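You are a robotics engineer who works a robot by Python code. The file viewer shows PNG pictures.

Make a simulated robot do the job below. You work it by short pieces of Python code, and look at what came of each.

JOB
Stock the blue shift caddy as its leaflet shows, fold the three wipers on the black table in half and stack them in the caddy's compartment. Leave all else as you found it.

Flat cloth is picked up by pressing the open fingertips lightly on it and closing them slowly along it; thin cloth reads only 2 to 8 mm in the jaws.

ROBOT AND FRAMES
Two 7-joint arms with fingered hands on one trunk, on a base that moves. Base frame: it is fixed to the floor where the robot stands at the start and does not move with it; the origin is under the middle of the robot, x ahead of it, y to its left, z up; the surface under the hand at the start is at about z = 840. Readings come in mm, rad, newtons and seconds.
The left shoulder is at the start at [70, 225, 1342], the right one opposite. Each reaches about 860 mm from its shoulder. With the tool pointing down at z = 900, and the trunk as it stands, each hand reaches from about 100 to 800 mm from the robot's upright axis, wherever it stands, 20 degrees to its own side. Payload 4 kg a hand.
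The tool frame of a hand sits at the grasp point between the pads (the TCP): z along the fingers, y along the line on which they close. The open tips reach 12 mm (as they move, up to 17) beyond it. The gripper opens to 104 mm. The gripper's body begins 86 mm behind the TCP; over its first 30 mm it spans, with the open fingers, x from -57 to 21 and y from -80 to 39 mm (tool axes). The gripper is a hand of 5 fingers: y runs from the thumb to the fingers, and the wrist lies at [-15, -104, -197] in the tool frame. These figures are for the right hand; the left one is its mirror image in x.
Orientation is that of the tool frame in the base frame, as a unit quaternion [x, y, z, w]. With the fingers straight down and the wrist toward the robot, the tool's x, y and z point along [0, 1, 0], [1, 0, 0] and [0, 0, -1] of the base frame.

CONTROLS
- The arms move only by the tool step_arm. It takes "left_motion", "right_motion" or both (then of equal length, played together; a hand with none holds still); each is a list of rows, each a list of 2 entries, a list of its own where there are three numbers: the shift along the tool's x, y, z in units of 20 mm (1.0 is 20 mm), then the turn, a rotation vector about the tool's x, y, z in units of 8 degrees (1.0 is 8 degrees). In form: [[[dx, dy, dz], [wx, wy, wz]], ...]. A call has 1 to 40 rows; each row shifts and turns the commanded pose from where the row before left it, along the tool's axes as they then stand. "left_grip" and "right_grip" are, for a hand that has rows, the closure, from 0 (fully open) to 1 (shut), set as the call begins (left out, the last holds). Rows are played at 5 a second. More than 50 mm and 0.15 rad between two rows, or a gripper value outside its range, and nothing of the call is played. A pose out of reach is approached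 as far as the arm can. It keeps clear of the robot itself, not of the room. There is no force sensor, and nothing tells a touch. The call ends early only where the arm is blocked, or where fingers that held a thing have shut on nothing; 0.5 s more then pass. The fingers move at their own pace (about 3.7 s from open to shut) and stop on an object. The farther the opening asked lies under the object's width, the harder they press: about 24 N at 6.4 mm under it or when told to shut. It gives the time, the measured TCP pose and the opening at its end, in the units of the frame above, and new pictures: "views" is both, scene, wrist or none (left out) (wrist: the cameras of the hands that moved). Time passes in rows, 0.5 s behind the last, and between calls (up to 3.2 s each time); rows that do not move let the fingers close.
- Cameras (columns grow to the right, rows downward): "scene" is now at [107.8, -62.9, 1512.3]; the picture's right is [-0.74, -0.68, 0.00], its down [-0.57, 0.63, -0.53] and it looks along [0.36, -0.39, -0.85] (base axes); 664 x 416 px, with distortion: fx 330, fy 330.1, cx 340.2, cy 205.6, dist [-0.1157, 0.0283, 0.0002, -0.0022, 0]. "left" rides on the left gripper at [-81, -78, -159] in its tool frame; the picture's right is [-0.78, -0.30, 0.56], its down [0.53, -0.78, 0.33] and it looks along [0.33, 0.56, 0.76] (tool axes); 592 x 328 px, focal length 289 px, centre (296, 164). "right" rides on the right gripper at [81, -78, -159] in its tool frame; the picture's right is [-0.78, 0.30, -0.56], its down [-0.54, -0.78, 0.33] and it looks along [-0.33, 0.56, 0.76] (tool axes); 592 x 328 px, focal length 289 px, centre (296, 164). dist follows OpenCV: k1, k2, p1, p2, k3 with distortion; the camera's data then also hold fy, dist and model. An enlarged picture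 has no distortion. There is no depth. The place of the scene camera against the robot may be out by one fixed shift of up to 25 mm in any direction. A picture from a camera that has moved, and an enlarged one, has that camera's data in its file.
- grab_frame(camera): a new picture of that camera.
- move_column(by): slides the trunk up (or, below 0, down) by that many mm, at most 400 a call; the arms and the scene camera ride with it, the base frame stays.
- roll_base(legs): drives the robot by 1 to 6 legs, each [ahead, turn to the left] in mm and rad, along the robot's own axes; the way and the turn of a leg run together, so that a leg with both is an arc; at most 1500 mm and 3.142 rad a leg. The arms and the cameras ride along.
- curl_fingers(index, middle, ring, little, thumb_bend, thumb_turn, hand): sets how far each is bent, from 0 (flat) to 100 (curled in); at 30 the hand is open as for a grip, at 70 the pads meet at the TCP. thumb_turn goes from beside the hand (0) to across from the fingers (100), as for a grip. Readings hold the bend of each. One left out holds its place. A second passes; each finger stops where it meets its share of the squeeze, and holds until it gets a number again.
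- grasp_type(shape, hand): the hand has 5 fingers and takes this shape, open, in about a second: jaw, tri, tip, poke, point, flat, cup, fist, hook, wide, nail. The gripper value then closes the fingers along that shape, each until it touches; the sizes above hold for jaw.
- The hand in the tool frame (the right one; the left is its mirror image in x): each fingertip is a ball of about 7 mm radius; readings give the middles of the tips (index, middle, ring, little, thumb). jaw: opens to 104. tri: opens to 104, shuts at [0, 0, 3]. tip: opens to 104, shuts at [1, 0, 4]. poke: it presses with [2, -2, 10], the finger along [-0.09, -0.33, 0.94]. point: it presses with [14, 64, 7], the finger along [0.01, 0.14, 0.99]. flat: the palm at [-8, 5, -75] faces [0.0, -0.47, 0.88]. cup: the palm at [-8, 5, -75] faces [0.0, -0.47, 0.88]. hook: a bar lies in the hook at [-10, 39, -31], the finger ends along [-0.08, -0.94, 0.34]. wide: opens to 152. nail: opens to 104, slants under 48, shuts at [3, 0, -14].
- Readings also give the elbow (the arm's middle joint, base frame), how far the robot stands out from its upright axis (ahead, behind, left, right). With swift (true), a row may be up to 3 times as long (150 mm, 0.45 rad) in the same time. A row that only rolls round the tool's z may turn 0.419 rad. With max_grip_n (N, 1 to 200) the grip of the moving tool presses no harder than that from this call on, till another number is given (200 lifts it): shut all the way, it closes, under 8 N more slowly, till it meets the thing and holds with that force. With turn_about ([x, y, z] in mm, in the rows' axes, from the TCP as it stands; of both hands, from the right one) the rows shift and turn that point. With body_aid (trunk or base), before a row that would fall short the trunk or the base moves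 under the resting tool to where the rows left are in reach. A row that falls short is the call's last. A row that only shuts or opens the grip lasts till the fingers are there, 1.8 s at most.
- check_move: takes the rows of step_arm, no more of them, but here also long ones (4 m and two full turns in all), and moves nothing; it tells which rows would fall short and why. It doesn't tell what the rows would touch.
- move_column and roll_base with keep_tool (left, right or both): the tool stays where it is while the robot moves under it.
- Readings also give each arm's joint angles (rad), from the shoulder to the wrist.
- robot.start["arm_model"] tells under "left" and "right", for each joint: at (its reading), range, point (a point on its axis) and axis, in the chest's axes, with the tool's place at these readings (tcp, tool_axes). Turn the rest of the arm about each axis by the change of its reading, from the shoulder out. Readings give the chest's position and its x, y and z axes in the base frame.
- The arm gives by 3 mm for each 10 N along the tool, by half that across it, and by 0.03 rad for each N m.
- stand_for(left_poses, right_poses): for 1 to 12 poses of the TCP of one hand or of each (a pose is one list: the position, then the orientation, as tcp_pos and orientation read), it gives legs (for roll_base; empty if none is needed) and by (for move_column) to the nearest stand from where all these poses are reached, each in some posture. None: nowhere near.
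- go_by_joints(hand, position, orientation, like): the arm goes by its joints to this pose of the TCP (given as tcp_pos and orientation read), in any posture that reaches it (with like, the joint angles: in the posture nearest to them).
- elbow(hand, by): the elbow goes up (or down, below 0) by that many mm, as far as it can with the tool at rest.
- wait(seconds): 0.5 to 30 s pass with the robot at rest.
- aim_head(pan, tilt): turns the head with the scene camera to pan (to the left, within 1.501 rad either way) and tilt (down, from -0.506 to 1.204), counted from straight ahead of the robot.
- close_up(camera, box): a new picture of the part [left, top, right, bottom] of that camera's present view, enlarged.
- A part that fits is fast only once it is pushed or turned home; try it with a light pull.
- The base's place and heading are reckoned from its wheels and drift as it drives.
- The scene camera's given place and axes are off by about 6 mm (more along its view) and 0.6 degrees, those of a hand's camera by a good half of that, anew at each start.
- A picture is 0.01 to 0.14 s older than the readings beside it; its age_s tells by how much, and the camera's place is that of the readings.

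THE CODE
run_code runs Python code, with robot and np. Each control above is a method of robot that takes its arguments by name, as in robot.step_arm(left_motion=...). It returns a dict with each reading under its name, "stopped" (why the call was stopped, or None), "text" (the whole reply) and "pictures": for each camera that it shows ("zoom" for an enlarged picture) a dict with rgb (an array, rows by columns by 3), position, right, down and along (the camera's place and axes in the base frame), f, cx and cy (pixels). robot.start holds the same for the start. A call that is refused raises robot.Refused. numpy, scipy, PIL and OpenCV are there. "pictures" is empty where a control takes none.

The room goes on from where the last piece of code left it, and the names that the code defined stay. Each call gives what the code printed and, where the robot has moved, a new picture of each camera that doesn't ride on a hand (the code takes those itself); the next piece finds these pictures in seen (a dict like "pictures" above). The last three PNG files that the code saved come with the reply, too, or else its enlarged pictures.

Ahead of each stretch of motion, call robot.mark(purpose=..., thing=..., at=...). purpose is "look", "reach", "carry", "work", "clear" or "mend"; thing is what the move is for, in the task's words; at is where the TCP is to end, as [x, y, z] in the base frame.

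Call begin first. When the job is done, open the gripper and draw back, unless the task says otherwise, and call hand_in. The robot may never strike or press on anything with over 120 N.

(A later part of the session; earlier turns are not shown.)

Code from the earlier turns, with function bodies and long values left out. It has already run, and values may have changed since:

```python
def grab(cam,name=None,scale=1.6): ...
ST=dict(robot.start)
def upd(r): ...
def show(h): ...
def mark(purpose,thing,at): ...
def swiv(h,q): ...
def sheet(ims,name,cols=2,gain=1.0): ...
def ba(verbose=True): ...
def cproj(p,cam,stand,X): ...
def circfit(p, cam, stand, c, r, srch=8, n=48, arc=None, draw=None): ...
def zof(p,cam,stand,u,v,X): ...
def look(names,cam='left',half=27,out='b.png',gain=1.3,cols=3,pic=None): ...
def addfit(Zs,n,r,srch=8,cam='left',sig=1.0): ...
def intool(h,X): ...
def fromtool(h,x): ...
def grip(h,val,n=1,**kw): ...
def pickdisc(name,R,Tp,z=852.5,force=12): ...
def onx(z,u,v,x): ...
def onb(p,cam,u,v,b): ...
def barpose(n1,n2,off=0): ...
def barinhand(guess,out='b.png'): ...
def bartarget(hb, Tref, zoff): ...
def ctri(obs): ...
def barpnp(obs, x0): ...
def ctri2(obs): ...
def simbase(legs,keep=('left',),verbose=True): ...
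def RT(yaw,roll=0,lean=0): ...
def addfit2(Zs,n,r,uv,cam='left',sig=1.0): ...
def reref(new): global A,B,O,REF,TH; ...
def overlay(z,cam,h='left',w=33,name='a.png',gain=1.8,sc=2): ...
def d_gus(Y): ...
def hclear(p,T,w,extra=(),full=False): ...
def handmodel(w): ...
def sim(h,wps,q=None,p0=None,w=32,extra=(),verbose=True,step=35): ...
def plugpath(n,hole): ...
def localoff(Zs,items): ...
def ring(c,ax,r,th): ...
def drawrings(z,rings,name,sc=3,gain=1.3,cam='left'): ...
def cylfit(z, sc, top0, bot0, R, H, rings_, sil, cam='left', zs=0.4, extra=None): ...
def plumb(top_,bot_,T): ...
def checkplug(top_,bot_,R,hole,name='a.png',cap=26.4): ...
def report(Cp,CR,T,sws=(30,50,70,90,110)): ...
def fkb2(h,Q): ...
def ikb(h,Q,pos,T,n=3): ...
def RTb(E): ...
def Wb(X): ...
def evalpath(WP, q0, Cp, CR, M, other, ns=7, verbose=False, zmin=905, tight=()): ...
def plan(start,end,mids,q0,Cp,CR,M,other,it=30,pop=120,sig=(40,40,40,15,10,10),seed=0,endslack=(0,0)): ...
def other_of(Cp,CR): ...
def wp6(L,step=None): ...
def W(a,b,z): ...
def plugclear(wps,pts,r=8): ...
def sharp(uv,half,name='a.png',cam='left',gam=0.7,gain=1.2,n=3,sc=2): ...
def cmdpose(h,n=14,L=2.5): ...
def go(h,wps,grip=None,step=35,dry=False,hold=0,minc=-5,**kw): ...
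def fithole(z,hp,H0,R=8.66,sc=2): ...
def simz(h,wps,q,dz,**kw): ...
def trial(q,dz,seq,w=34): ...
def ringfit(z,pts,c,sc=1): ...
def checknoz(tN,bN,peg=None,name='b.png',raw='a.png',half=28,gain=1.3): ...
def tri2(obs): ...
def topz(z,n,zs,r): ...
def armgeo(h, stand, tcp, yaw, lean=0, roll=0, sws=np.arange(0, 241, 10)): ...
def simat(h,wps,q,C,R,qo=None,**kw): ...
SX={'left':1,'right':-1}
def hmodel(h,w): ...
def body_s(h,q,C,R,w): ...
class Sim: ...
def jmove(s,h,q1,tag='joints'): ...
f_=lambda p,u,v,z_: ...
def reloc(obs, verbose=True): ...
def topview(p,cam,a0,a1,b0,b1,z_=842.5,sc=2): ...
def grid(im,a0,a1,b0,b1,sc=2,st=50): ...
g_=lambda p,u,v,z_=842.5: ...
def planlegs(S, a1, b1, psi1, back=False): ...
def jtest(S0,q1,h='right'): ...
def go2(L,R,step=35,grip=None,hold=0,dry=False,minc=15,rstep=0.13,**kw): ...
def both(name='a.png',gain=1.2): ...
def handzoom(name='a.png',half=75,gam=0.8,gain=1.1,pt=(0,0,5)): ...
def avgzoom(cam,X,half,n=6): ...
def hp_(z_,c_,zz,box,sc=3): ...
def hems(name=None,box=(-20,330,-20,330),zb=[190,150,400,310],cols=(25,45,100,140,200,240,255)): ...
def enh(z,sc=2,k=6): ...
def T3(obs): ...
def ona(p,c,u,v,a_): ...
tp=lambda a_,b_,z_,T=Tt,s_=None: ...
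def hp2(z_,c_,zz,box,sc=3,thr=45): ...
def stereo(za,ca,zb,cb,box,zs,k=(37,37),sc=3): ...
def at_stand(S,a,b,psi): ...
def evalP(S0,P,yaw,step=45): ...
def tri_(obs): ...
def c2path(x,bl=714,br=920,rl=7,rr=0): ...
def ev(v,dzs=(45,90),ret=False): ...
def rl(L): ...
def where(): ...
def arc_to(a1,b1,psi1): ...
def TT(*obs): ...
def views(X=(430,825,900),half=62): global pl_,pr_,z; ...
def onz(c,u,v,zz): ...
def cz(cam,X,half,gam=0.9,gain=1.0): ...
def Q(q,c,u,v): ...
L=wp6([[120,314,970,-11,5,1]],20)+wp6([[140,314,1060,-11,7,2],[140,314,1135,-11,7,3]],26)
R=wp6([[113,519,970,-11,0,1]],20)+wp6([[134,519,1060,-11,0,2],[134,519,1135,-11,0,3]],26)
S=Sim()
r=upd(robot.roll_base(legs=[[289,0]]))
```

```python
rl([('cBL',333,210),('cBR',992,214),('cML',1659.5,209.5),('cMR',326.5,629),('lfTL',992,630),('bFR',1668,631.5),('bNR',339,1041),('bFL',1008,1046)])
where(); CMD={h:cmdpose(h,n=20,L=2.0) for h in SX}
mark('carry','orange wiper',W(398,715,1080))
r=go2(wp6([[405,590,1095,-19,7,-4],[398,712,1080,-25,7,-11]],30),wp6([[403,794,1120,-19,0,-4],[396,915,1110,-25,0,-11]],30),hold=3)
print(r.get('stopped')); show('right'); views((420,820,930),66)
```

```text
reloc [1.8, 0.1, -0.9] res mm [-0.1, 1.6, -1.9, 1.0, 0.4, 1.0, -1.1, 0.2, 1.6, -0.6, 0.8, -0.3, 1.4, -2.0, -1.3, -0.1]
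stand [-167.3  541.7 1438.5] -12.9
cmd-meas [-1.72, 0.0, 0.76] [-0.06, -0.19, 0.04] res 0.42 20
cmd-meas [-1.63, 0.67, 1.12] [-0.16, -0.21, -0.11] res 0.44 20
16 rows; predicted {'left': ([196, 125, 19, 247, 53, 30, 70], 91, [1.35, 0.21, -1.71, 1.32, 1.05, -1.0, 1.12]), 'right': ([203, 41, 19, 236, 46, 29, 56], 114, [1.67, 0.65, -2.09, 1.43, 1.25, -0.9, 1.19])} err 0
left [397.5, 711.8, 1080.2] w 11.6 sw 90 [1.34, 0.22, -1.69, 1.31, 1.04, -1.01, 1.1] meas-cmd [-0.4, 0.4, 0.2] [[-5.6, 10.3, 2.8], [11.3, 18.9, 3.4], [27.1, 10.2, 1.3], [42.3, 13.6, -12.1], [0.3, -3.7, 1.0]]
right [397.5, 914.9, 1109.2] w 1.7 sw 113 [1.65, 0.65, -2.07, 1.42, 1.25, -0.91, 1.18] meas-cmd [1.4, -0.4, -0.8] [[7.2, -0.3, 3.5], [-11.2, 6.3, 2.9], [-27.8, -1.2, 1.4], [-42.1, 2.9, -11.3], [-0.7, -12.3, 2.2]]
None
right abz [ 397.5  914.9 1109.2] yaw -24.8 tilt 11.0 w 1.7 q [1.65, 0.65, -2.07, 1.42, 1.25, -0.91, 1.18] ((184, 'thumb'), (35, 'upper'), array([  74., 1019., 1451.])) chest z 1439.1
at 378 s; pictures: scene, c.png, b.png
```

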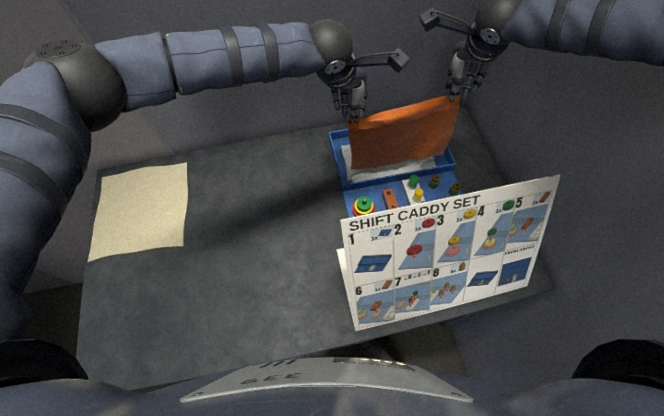

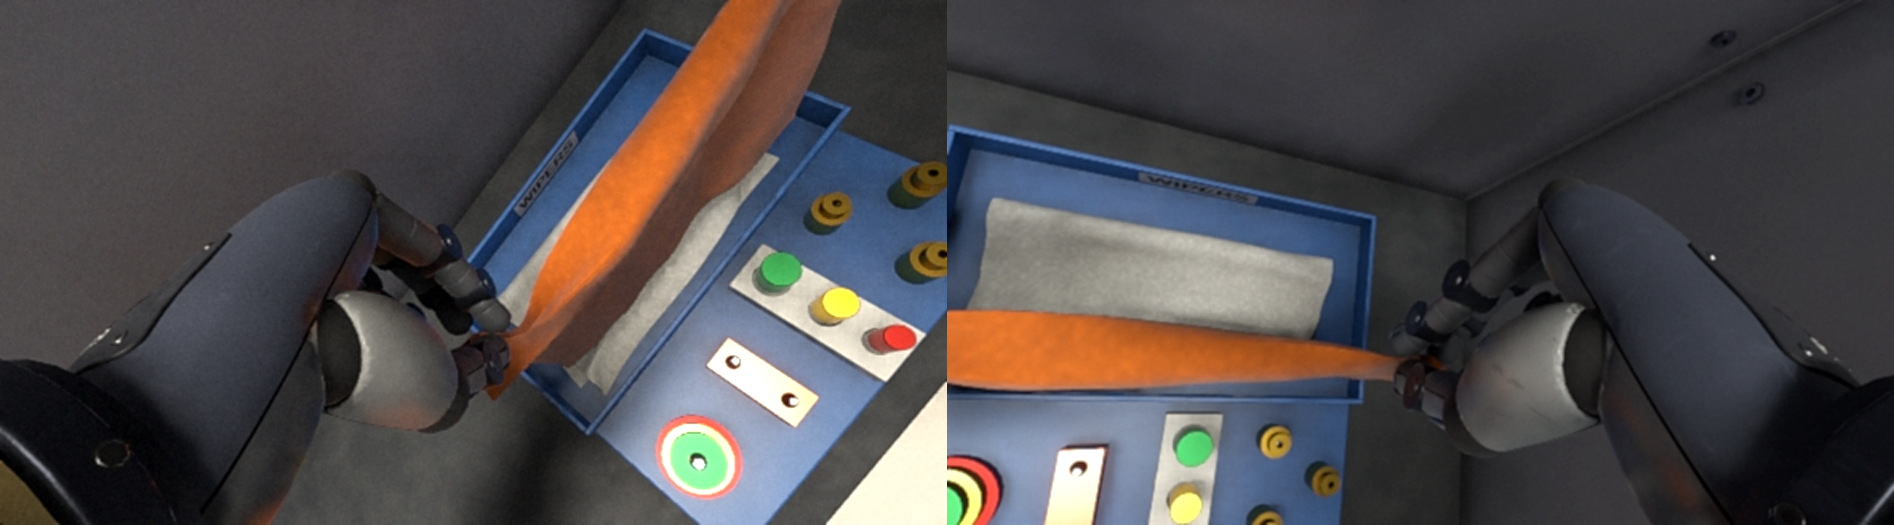

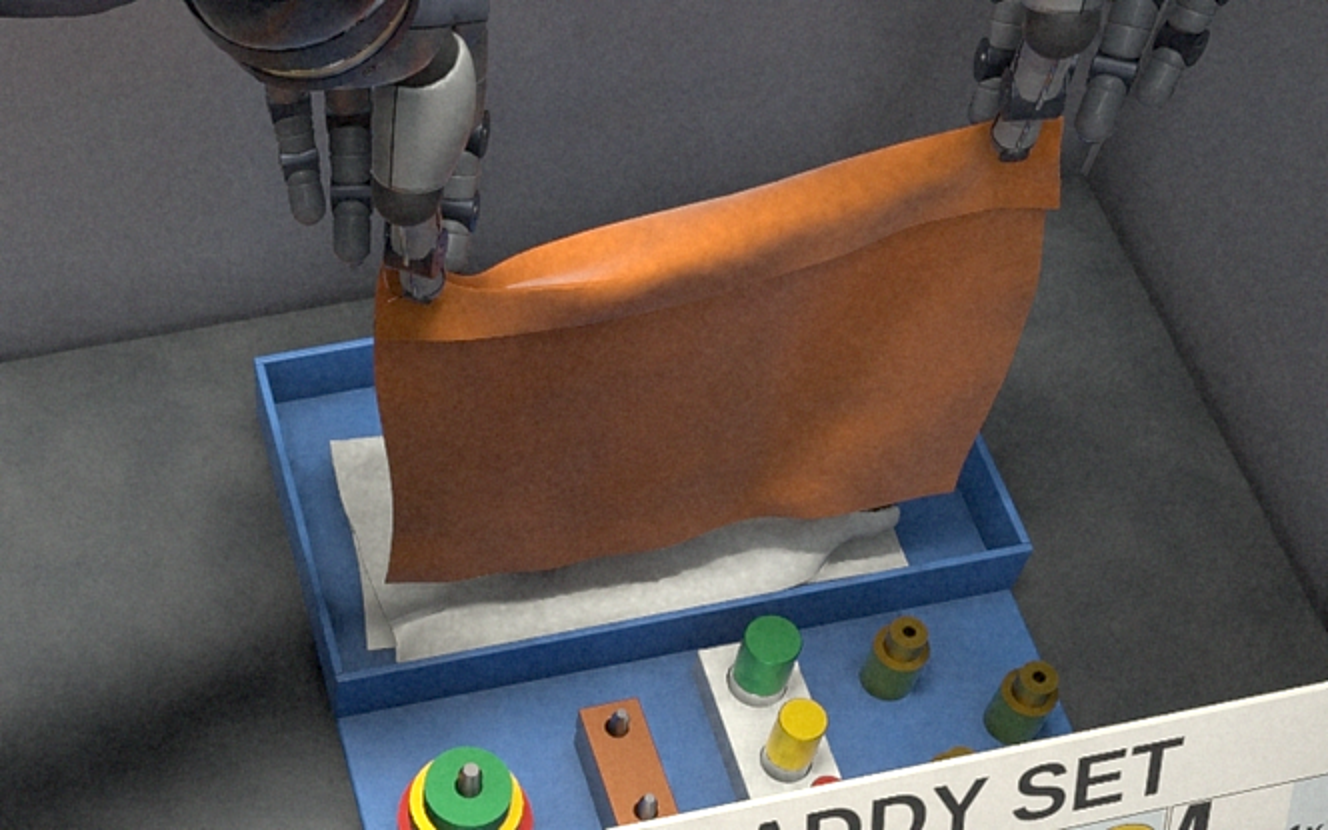

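```python
print('BL',TT(('s',386,582),('l',567,368)),'BR',TT(('s',954,491),('l',797,115)))
print('TL',TT(('s',375,338),('l',494,399)))
handzoom('a.png',half=60,gam=0.7,gain=1.1,pt=(0,-5,15))
ps=grab('scene')
qa,ia=cz('scene',(398,712,1065),16,0.7); qb,ib=cz('scene',(398,915,1090),16,0.7); sheet([ia,ib],'b.png',cols=2)
```

```text
BL ([404.0, 704.7, 879.0], [1.0, 1.0]) BR ([382.6, 952.9, 897.7], [1.1, 1.1])
TL ([387.5, 692.3, 1059.8], [0.1, 0.1])
at 378 s; pictures: a.png, b.png
```

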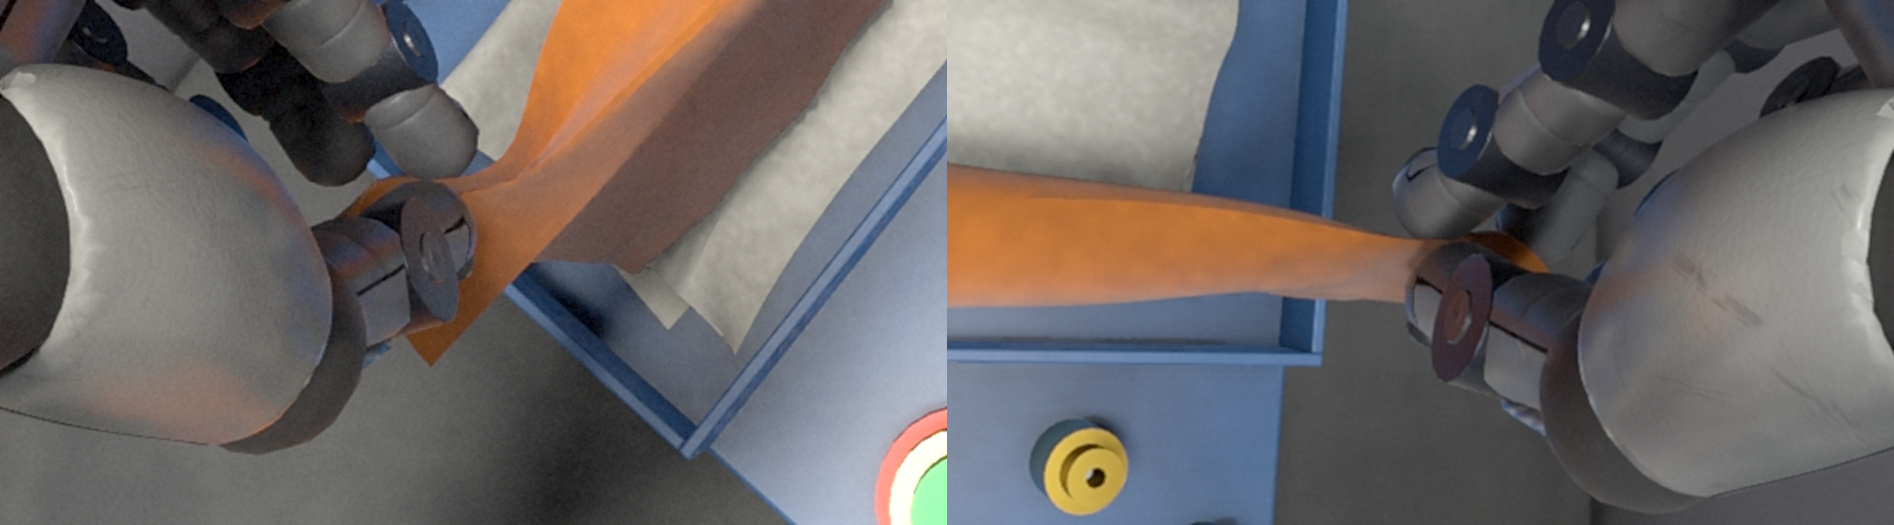

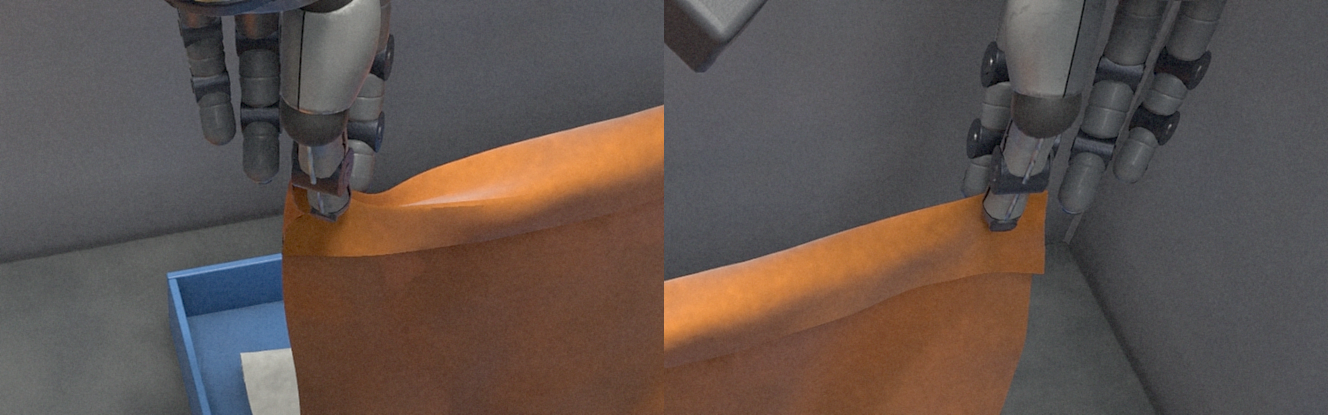

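```python
mark('work','orange wiper',W(375,718,1064))
L=wp6([[384,717,1078,-27,7,-12],[375,718,1066,-27,7,-12]],10); R=wp6([[388,921,1094,-27,0,-13],[380,922,1076,-27,0,-13]],10)
r=go2(L,R,hold=3); print(r.get('stopped')); show('right'); views((420,820,910),62)
L2=wp6([[375,718,1052,-27,7,-12]],12)+wp6([[395,718,1036,-25,7,-9],[420,718,1008,-23,7,-4],[465,718,962,-20,7,7],[510,718,918,-17,7,18]],10)
R2=wp6([[380,922,1062,-27,0,-13]],12)+wp6([[400,922,1046,-25,0,-9],[425,922,1018,-23,0,-4],[468,922,973,-20,0,7],[511,922,929,-17,0,18]],10)
go2(L2,R2,dry=True)
```

```text
7 rows; predicted {'left': ([173, 143, 57, 242, 61, 32, 68], 90, [1.32, 0.2, -1.71, 1.34, 1.03, -1.01, 1.12]), 'right': ([181, 38, 57, 297, 48, 29, 79], 114, [1.6, 0.66, -2.09, 1.41, 1.23, -0.88, 1.22])} err 0
left [374.2, 717.6, 1066.3] w 11.6 sw 91 [1.33, 0.21, -1.72, 1.35, 1.04, -1.0, 1.13] meas-cmd [-0.6, 0.6, 0.3] [[-5.6, 10.3, 2.8], [11.3, 18.9, 3.4], [27.1, 10.2, 1.3], [42.3, 13.6, -12.1], [0.3, -3.7, 1.0]]
right [380.8, 922.1, 1075.4] w 1.7 sw 115 [1.61, 0.66, -2.11, 1.4, 1.26, -0.87, 1.2] meas-cmd [0.7, -0.4, -0.6] [[7.2, -0.3, 3.5], [-11.2, 6.3, 2.9], [-27.8, -1.2, 1.4], [-42.1, 2.9, -11.3], [-0.7, -12.3, 2.2]]
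None
right abz [ 380.8  922.1 1075.4] yaw -26.7 tilt 13.3 w 1.7 q [1.61, 0.66, -2.11, 1.4, 1.26, -0.87, 1.2] ((161, 'thumb'), (34, 'upper'), array([  72., 1020., 1438.])) chest z 1438.3
23 rows; predicted {'left': ([100, 43, 32, 178, 31, 14, 72], 85, [0.94, -0.09, -1.71, 0.46, -0.06, -0.4, 1.79]), 'right': ([47, 42, 32, 234, 44, 16, 85], 111, [1.07, 0.25, -1.95, 0.56, 0.1, -0.34, 1.89])} err 0
every row is in reach
left fingertips at the last pose, as now bent (base frame): [[703.0, -348.0, 919.0], [720.0, -340.0, 919.0], [724.0, -322.0, 917.0], [732.0, -308.0, 928.0], [696.0, -335.0, 916.0]]
right fingertips at the last pose, as now bent (base frame): [[637.0, -524.0, 925.0], [631.0, -542.0, 927.0], [615.0, -551.0, 927.0], [606.0, -562.0, 940.0], [623.0, -523.0, 922.0]]
at 379 s; pictures: scene, c.png, b.png
```

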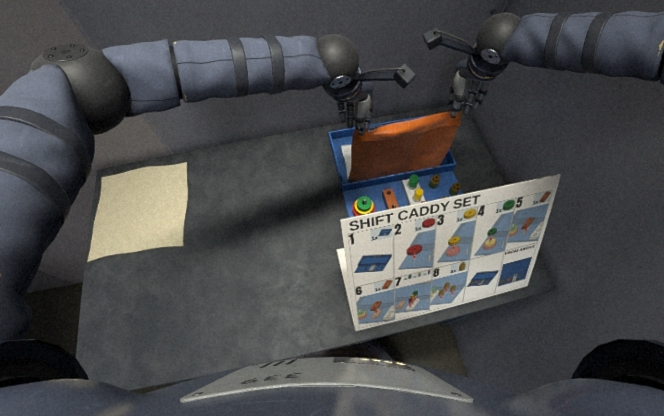

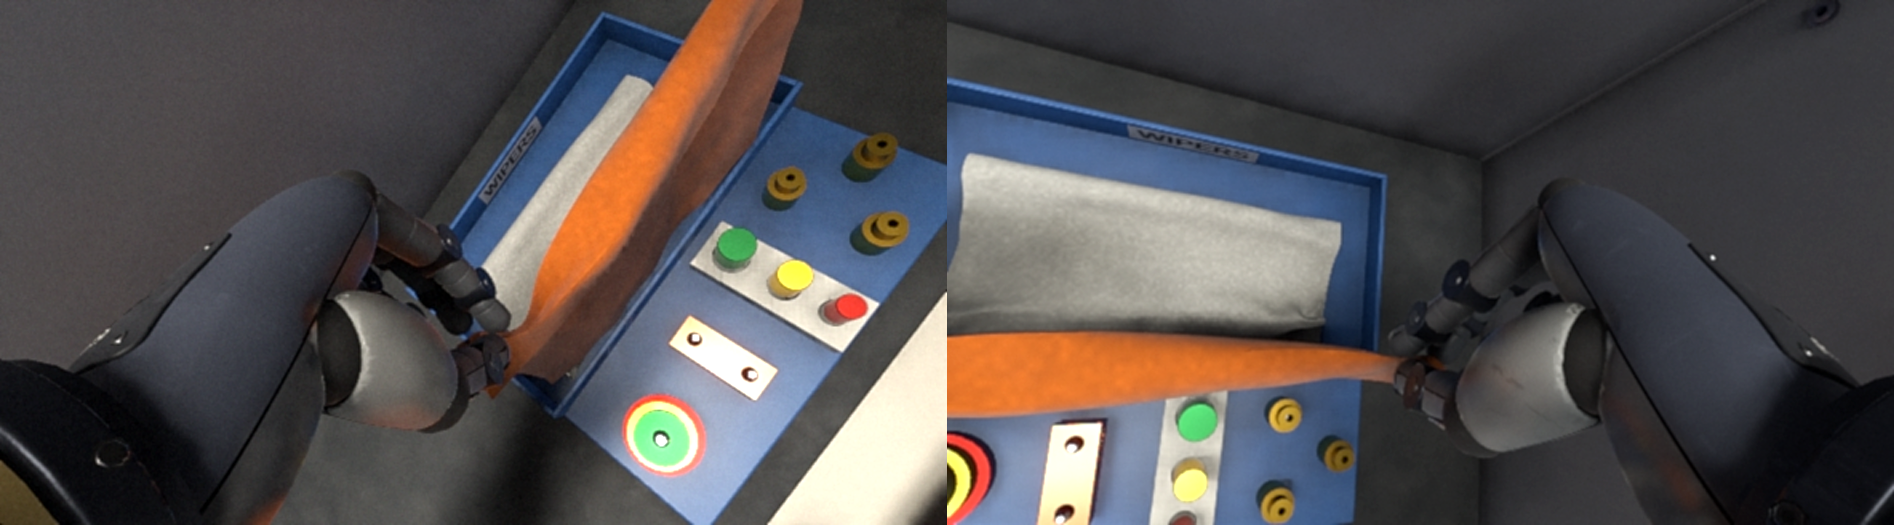

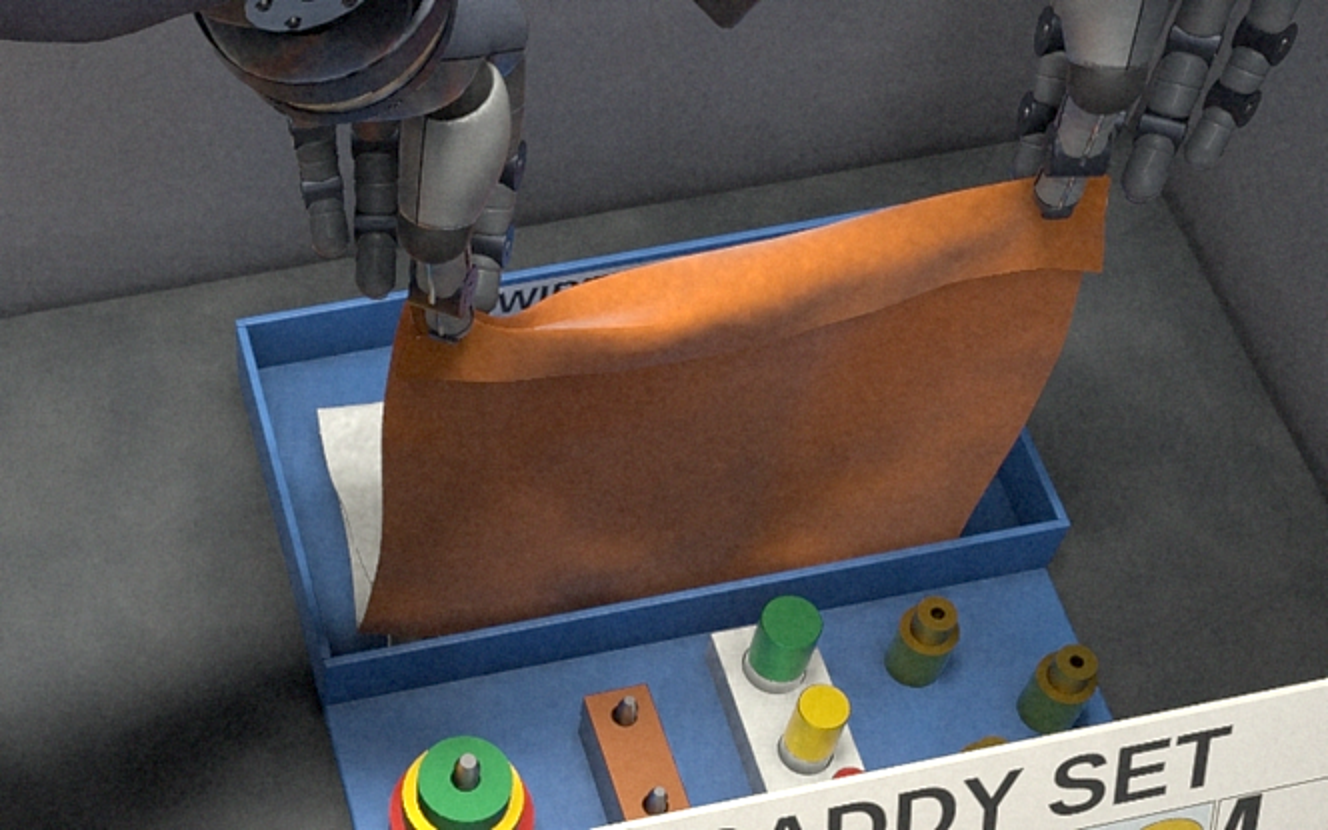

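```python
X,res=TT(('s',358,632),('l',552,383)); print(X,res)
assert 370<X[0]<392 and 686<X[1]<705 and 858<X[2]<872
mark('work','orange wiper',W(508,722,920))
L2=wp6([[374,722,1053,-27,7,-12]],12)+wp6([[393,722,1036,-25,7,-9],[418,722,1008,-23,7,-4],[463,722,963,-20,7,7],[506,722,921,-17,7,18]],10)
R2=wp6([[380,926,1062,-27,0,-13]],12)+wp6([[399,926,1046,-25,0,-9],[424,926,1018,-23,0,-4],[466,926,974,-20,0,7],[507,926,932,-17,0,18]],10)
r=go2(L2,R2,hold=1); print(r.get('stopped')); show('right'); views((440,815,880),54)
```

```text
[380.8, 692.6, 864.4] [0.4, 0.4]
24 rows; predicted {'left': ([100, 47, 32, 180, 32, 16, 72], 85, [0.95, -0.08, -1.72, 0.5, -0.04, -0.43, 1.79]), 'right': ([47, 41, 32, 239, 44, 18, 86], 111, [1.08, 0.28, -1.94, 0.61, 0.09, -0.37, 1.89])} err 0
left [505.2, 721.3, 920.5] w 11.6 sw 83 [0.94, -0.07, -1.69, 0.52, -0.05, -0.44, 1.76] meas-cmd [-0.5, 1.0, -0.5] [[-5.6, 10.3, 2.8], [11.3, 18.9, 3.4], [27.1, 10.2, 1.3], [42.3, 13.6, -12.1], [0.3, -3.7, 1.0]]
right [507.2, 925.1, 931.0] w 1.7 sw 108 [1.07, 0.28, -1.9, 0.61, 0.09, -0.36, 1.84] meas-cmd [0.4, 0.8, -1.0] [[7.2, -0.3, 3.5], [-11.2, 6.3, 2.9], [-27.8, -1.2, 1.4], [-42.1, 2.9, -11.3], [-0.7, -12.3, 2.2]]
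None
right abz [507.2 925.1 931. ] yaw -16.9 tilt 17.8 w 1.7 q [1.07, 0.28, -1.9, 0.61, 0.09, -0.36, 1.84] ((41, 'fore'), (51, 'fing'), array([ 104.,  911., 1276.])) chest z 1437.3
at 385 s; pictures: scene, c.png, b.png
```

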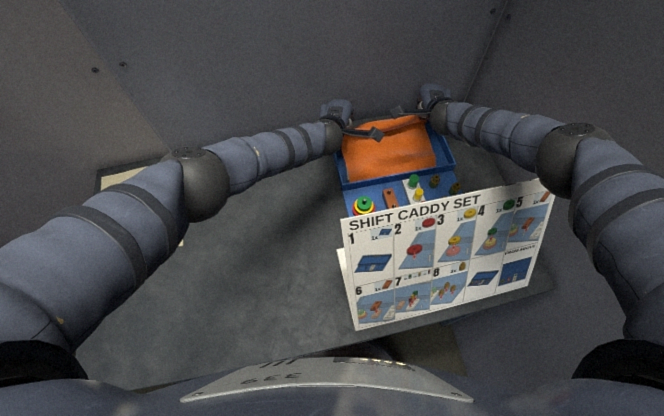

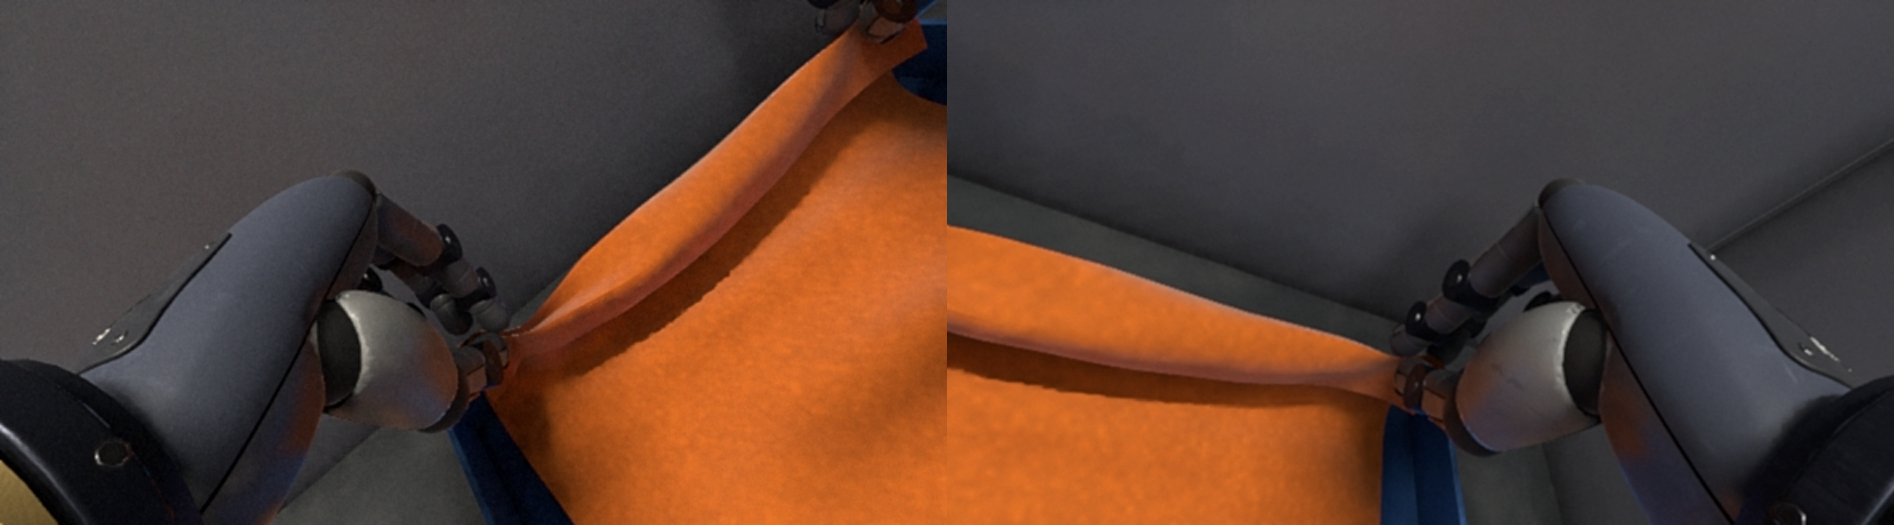

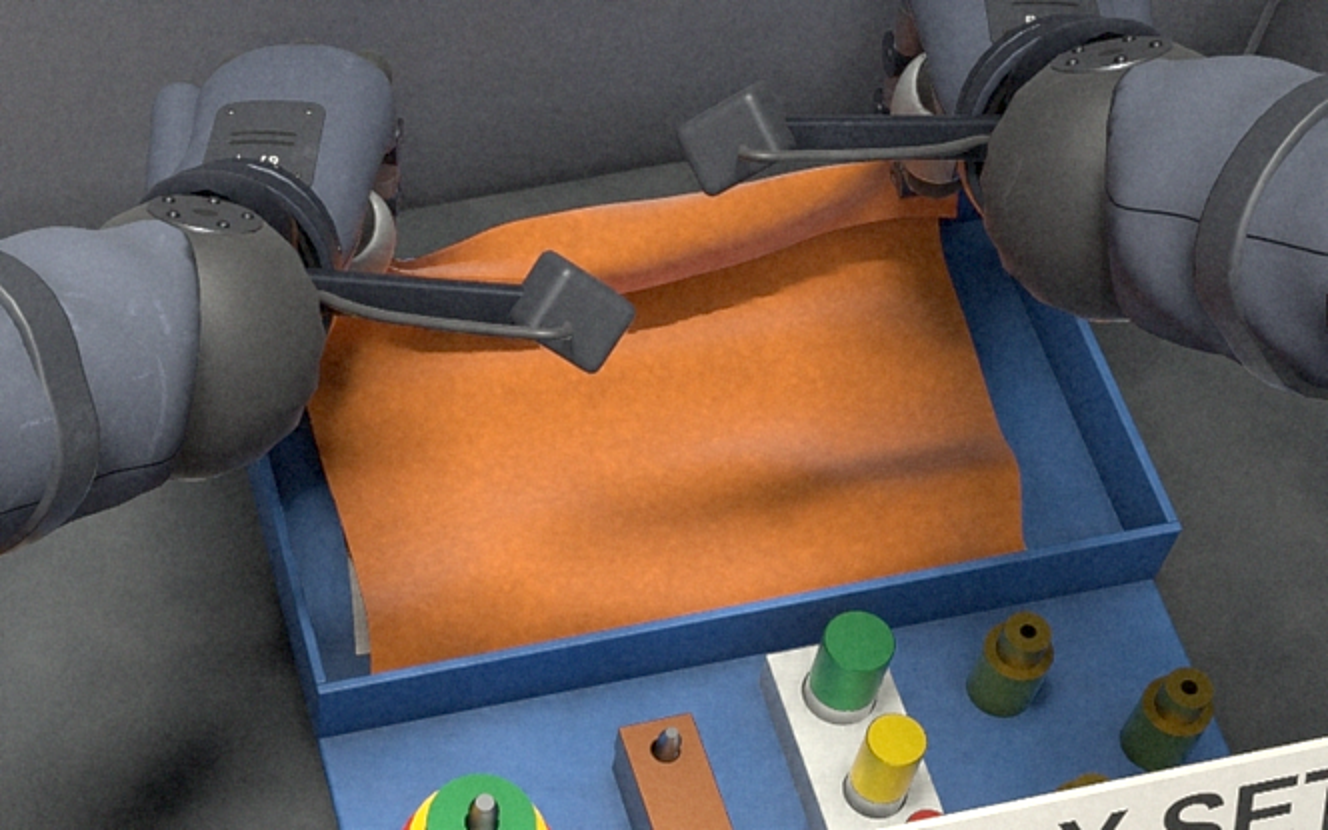

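```python
L=wp6([[482,722,922,-17,7,10],[455,722,918,-16,7,2],[432,722,910,-15,7,-4]],10)
R=wp6([[483,926,932,-17,0,10],[456,926,926,-16,0,2],[433,926,916,-15,0,-4]],10)
r=go2(L,R,hold=1); print(r.get('stopped')); show('right'); views((440,815,870),52)
```

```text
10 rows; predicted {'left': ([104, 57, 26, 185, 36, 19, 101], 83, [1.01, -0.03, -1.7, 0.72, 0.68, -0.69, 1.24]), 'right': ([55, 64, 26, 247, 34, 11, 131], 126, [1.26, 0.37, -2.23, 0.82, 1.19, -0.37, 1.08])} err 0
left [430.5, 721.3, 910.4] w 11.6 sw 82 [1.0, -0.02, -1.68, 0.73, 0.68, -0.69, 1.23] meas-cmd [-1.1, 1.2, 0.4] [[-5.6, 10.3, 2.8], [11.3, 18.9, 3.4], [27.1, 10.2, 1.3], [42.3, 13.6, -12.1], [0.3, -3.7, 1.0]]
right [433.0, 925.3, 915.5] w 1.7 sw 120 [1.21, 0.39, -2.11, 0.81, 1.15, -0.41, 1.01] meas-cmd [0.2, 0.7, -0.5] [[7.2, -0.3, 3.5], [-11.2, 6.3, 2.9], [-27.8, -1.2, 1.4], [-42.1, 2.9, -11.3], [-0.7, -12.3, 2.2]]
None
right abz [433.  925.3 915.5] yaw -14.6 tilt 4.1 w 1.7 q [1.21, 0.39, -2.11, 0.81, 1.15, -0.41, 1.01] ((69, 'fore'), (107, 'upper'), array([ 106.,  947., 1320.])) chest z 1438.5
at 387 s; pictures: scene, c.png, b.png
```

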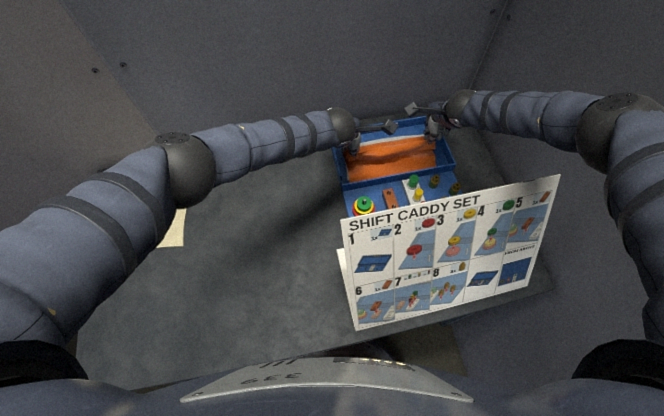

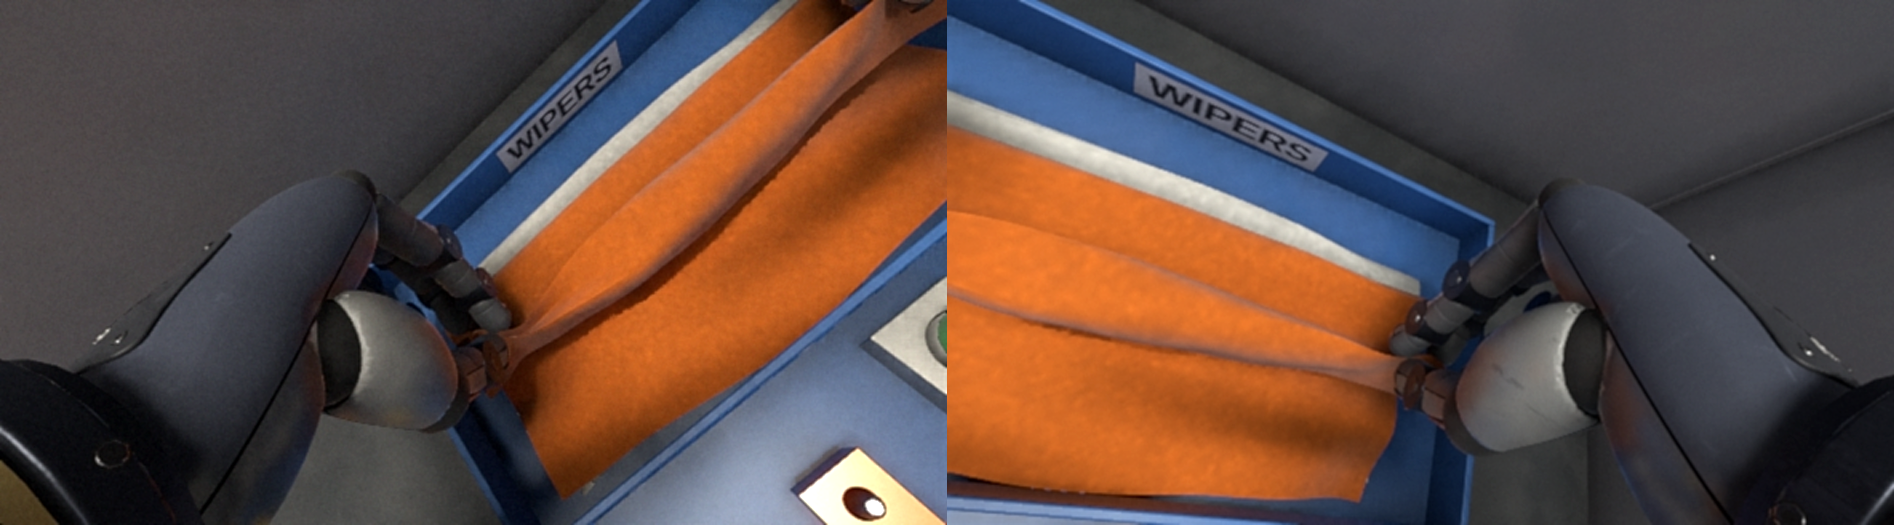

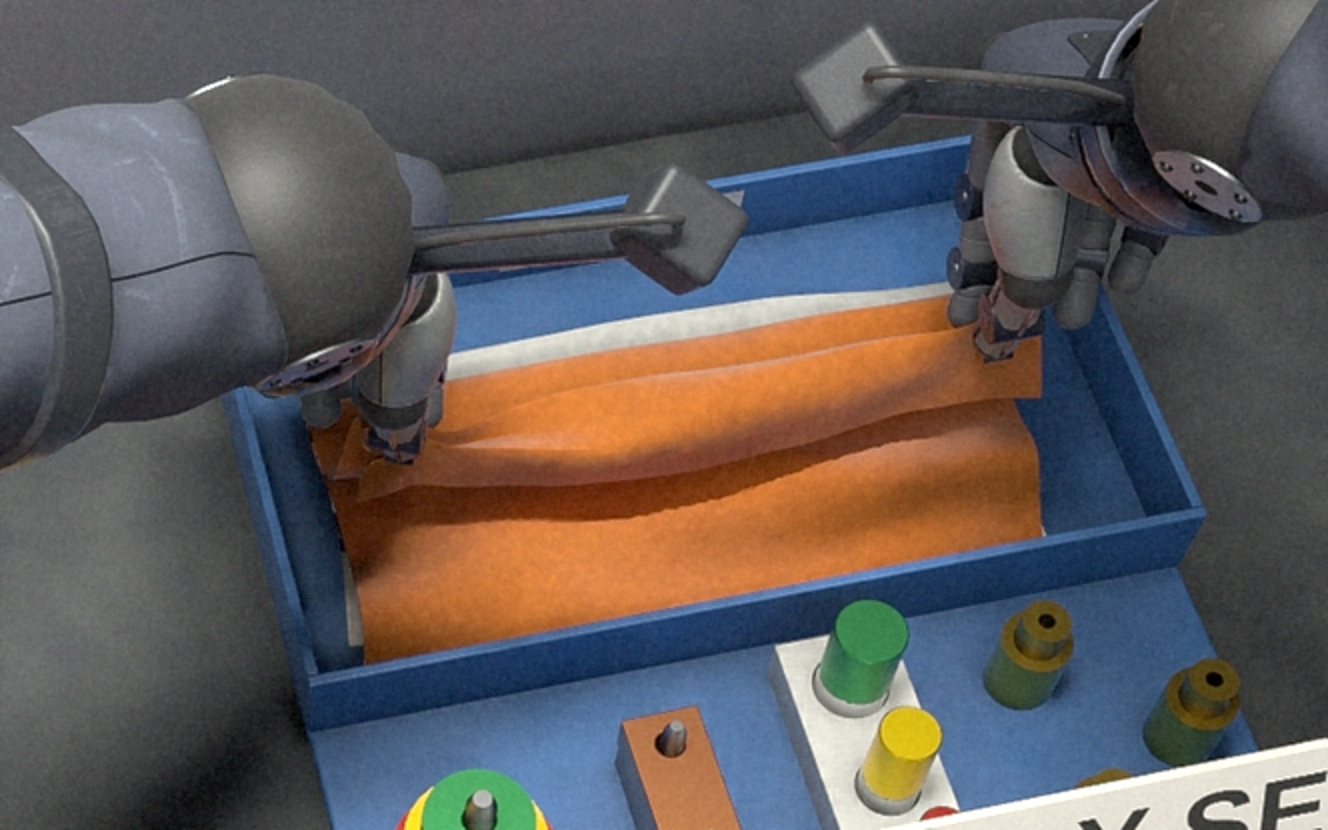

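```python
print('BL',onz('l',566,500,852),'BR',onz('r',1360,501,852),'hem',[onz(*o,853)[:2] for o in [('l',660,428),('l',770,364),('l',860,285),('r',1000,476),('r',1200,497)]])
print('fold',[onz(*o,872)[:2] for o in [('s',450,381),('s',600,351),('s',780,322),('s',940,297),('l',495,277),('l',640,140),('l',790,10),('r',950,126),('r',1200,212),('r',1418,297)]])
print('wfold',[onz(*o,858)[:2] for o in [('s',450,353),('s',600,324),('s',780,296),('s',940,284)]])
print('TL',TT(('s',358,500),('l',494,397)))
for zz in (875,885,895): print(zz,'flap',[onz(*o,zz)[:2] for o in [('s',450,486),('s',600,483),('s',750,460),('s',880,419),('s',1041,397)]])
for zz in (875,885,895): print(zz,'flap l',[onz(*o,zz)[:2] for o in [('l',560,335),('l',640,283),('l',740,203),('l',850,100),('l',910,42)]])
handzoom('a.png',half=80,gam=0.8,gain=1.05,pt=(0,-5,15))
```

```text
BL [374.3, 695.8, 852.0] BR [369.9, 940.6, 852.0] hem [[372.0, 750.1], [363.8, 802.7], [364.9, 850.9], [366.9, 801.3], [365.8, 867.7]]
fold [[472.9, 750.9], [473.7, 805.8], [471.8, 871.8], [469.7, 931.0], [474.8, 739.0], [475.7, 841.0], [471.8, 932.7], [476.9, 746.3], [477.3, 830.7], [472.4, 945.1]]
wfold [[495.0, 757.4], [495.5, 813.7], [493.2, 881.1], [485.4, 939.9]]
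TL ([421.6, 705.1, 886.2], [0.2, 0.2])
875 flap [[427.8, 739.1], [417.6, 789.4], [415.2, 842.2], [421.7, 891.4], [418.1, 949.1]]
885 flap [[421.2, 736.8], [411.1, 786.4], [408.8, 838.5], [415.1, 887.0], [411.6, 943.9]]
895 flap [[414.6, 734.5], [404.6, 783.4], [402.3, 834.8], [408.6, 882.6], [405.1, 938.7]]
875 flap l [[426.4, 745.2], [419.6, 787.9], [416.7, 842.2], [418.5, 903.6], [420.0, 936.4]]
885 flap l [[422.9, 746.0], [416.5, 786.6], [413.7, 838.4], [415.4, 896.8], [416.8, 928.0]]
895 flap l [[419.4, 746.8], [413.3, 785.4], [410.7, 834.5], [412.2, 890.0], [413.6, 919.7]]
at 387 s; pictures: a.png
```

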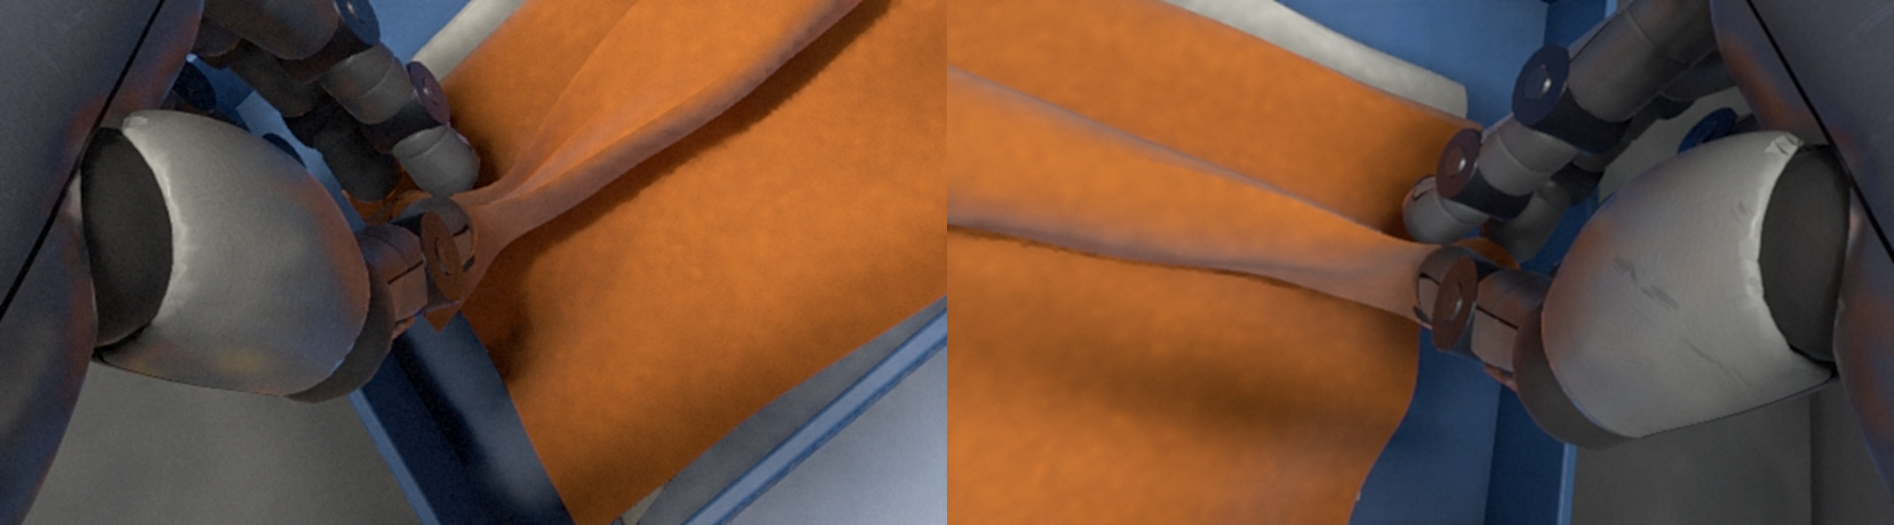

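```python
L=wp6([[396,720,907,-15,7,-12]],7); R=wp6([[398,925,913,-17,0,-11]],7)
go2(L,R,dry=True)
r=go2(L,R,hold=1); print(r.get('stopped')); show('right'); views((430,815,870),50)
```

```text
6 rows; predicted {'left': ([103, 124, 25, 191, 38, 20, 90], 80, [1.0, -0.01, -1.66, 0.78, 0.81, -0.8, 1.14]), 'right': ([74, 98, 25, 267, 45, 14, 119], 120, [1.24, 0.44, -2.11, 0.91, 1.26, -0.51, 0.96])} err 0
every row is in reach
left fingertips at the last pose, as now bent (base frame): [[594.0, -310.0, 903.0], [611.0, -301.0, 899.0], [614.0, -283.0, 900.0], [627.0, -272.0, 911.0], [588.0, -298.0, 907.0]]
right fingertips at the last pose, as now bent (base frame): [[528.0, -488.0, 909.0], [522.0, -506.0, 908.0], [507.0, -516.0, 912.0], [503.0, -530.0, 924.0], [514.0, -488.0, 913.0]]
7 rows; predicted {'left': ([103, 124, 25, 191, 38, 20, 90], 80, [1.0, -0.01, -1.66, 0.78, 0.81, -0.8, 1.14]), 'right': ([74, 98, 25, 267, 45, 14, 119], 120, [1.24, 0.44, -2.11, 0.91, 1.26, -0.51, 0.96])} err 0
left [395.1, 719.0, 907.2] w 11.6 sw 80 [0.99, -0.01, -1.64, 0.79, 0.81, -0.8, 1.14] meas-cmd [-0.5, 1.2, 0.2] [[-5.6, 10.3, 2.8], [11.3, 18.9, 3.4], [27.1, 10.2, 1.3], [42.3, 13.6, -12.1], [0.3, -3.7, 1.0]]
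right [398.2, 925.3, 912.7] w 1.7 sw 119 [1.23, 0.44, -2.1, 0.91, 1.26, -0.52, 0.94] meas-cmd [0.1, -0.3, -0.3] [[7.2, -0.3, 3.5], [-11.2, 6.3, 2.9], [-27.8, -1.2, 1.4], [-42.1, 2.9, -11.3], [-0.7, -12.3, 2.2]]
None
right abz [398.2 925.3 912.7] yaw -17.1 tilt 11.2 w 1.7 q [1.23, 0.44, -2.1, 0.91, 1.26, -0.52, 0.94] ((70, 'fore'), (92, 'upper'), array([  99.,  962., 1327.])) chest z 1438.5
at 389 s; pictures: scene, c.png, b.png
```

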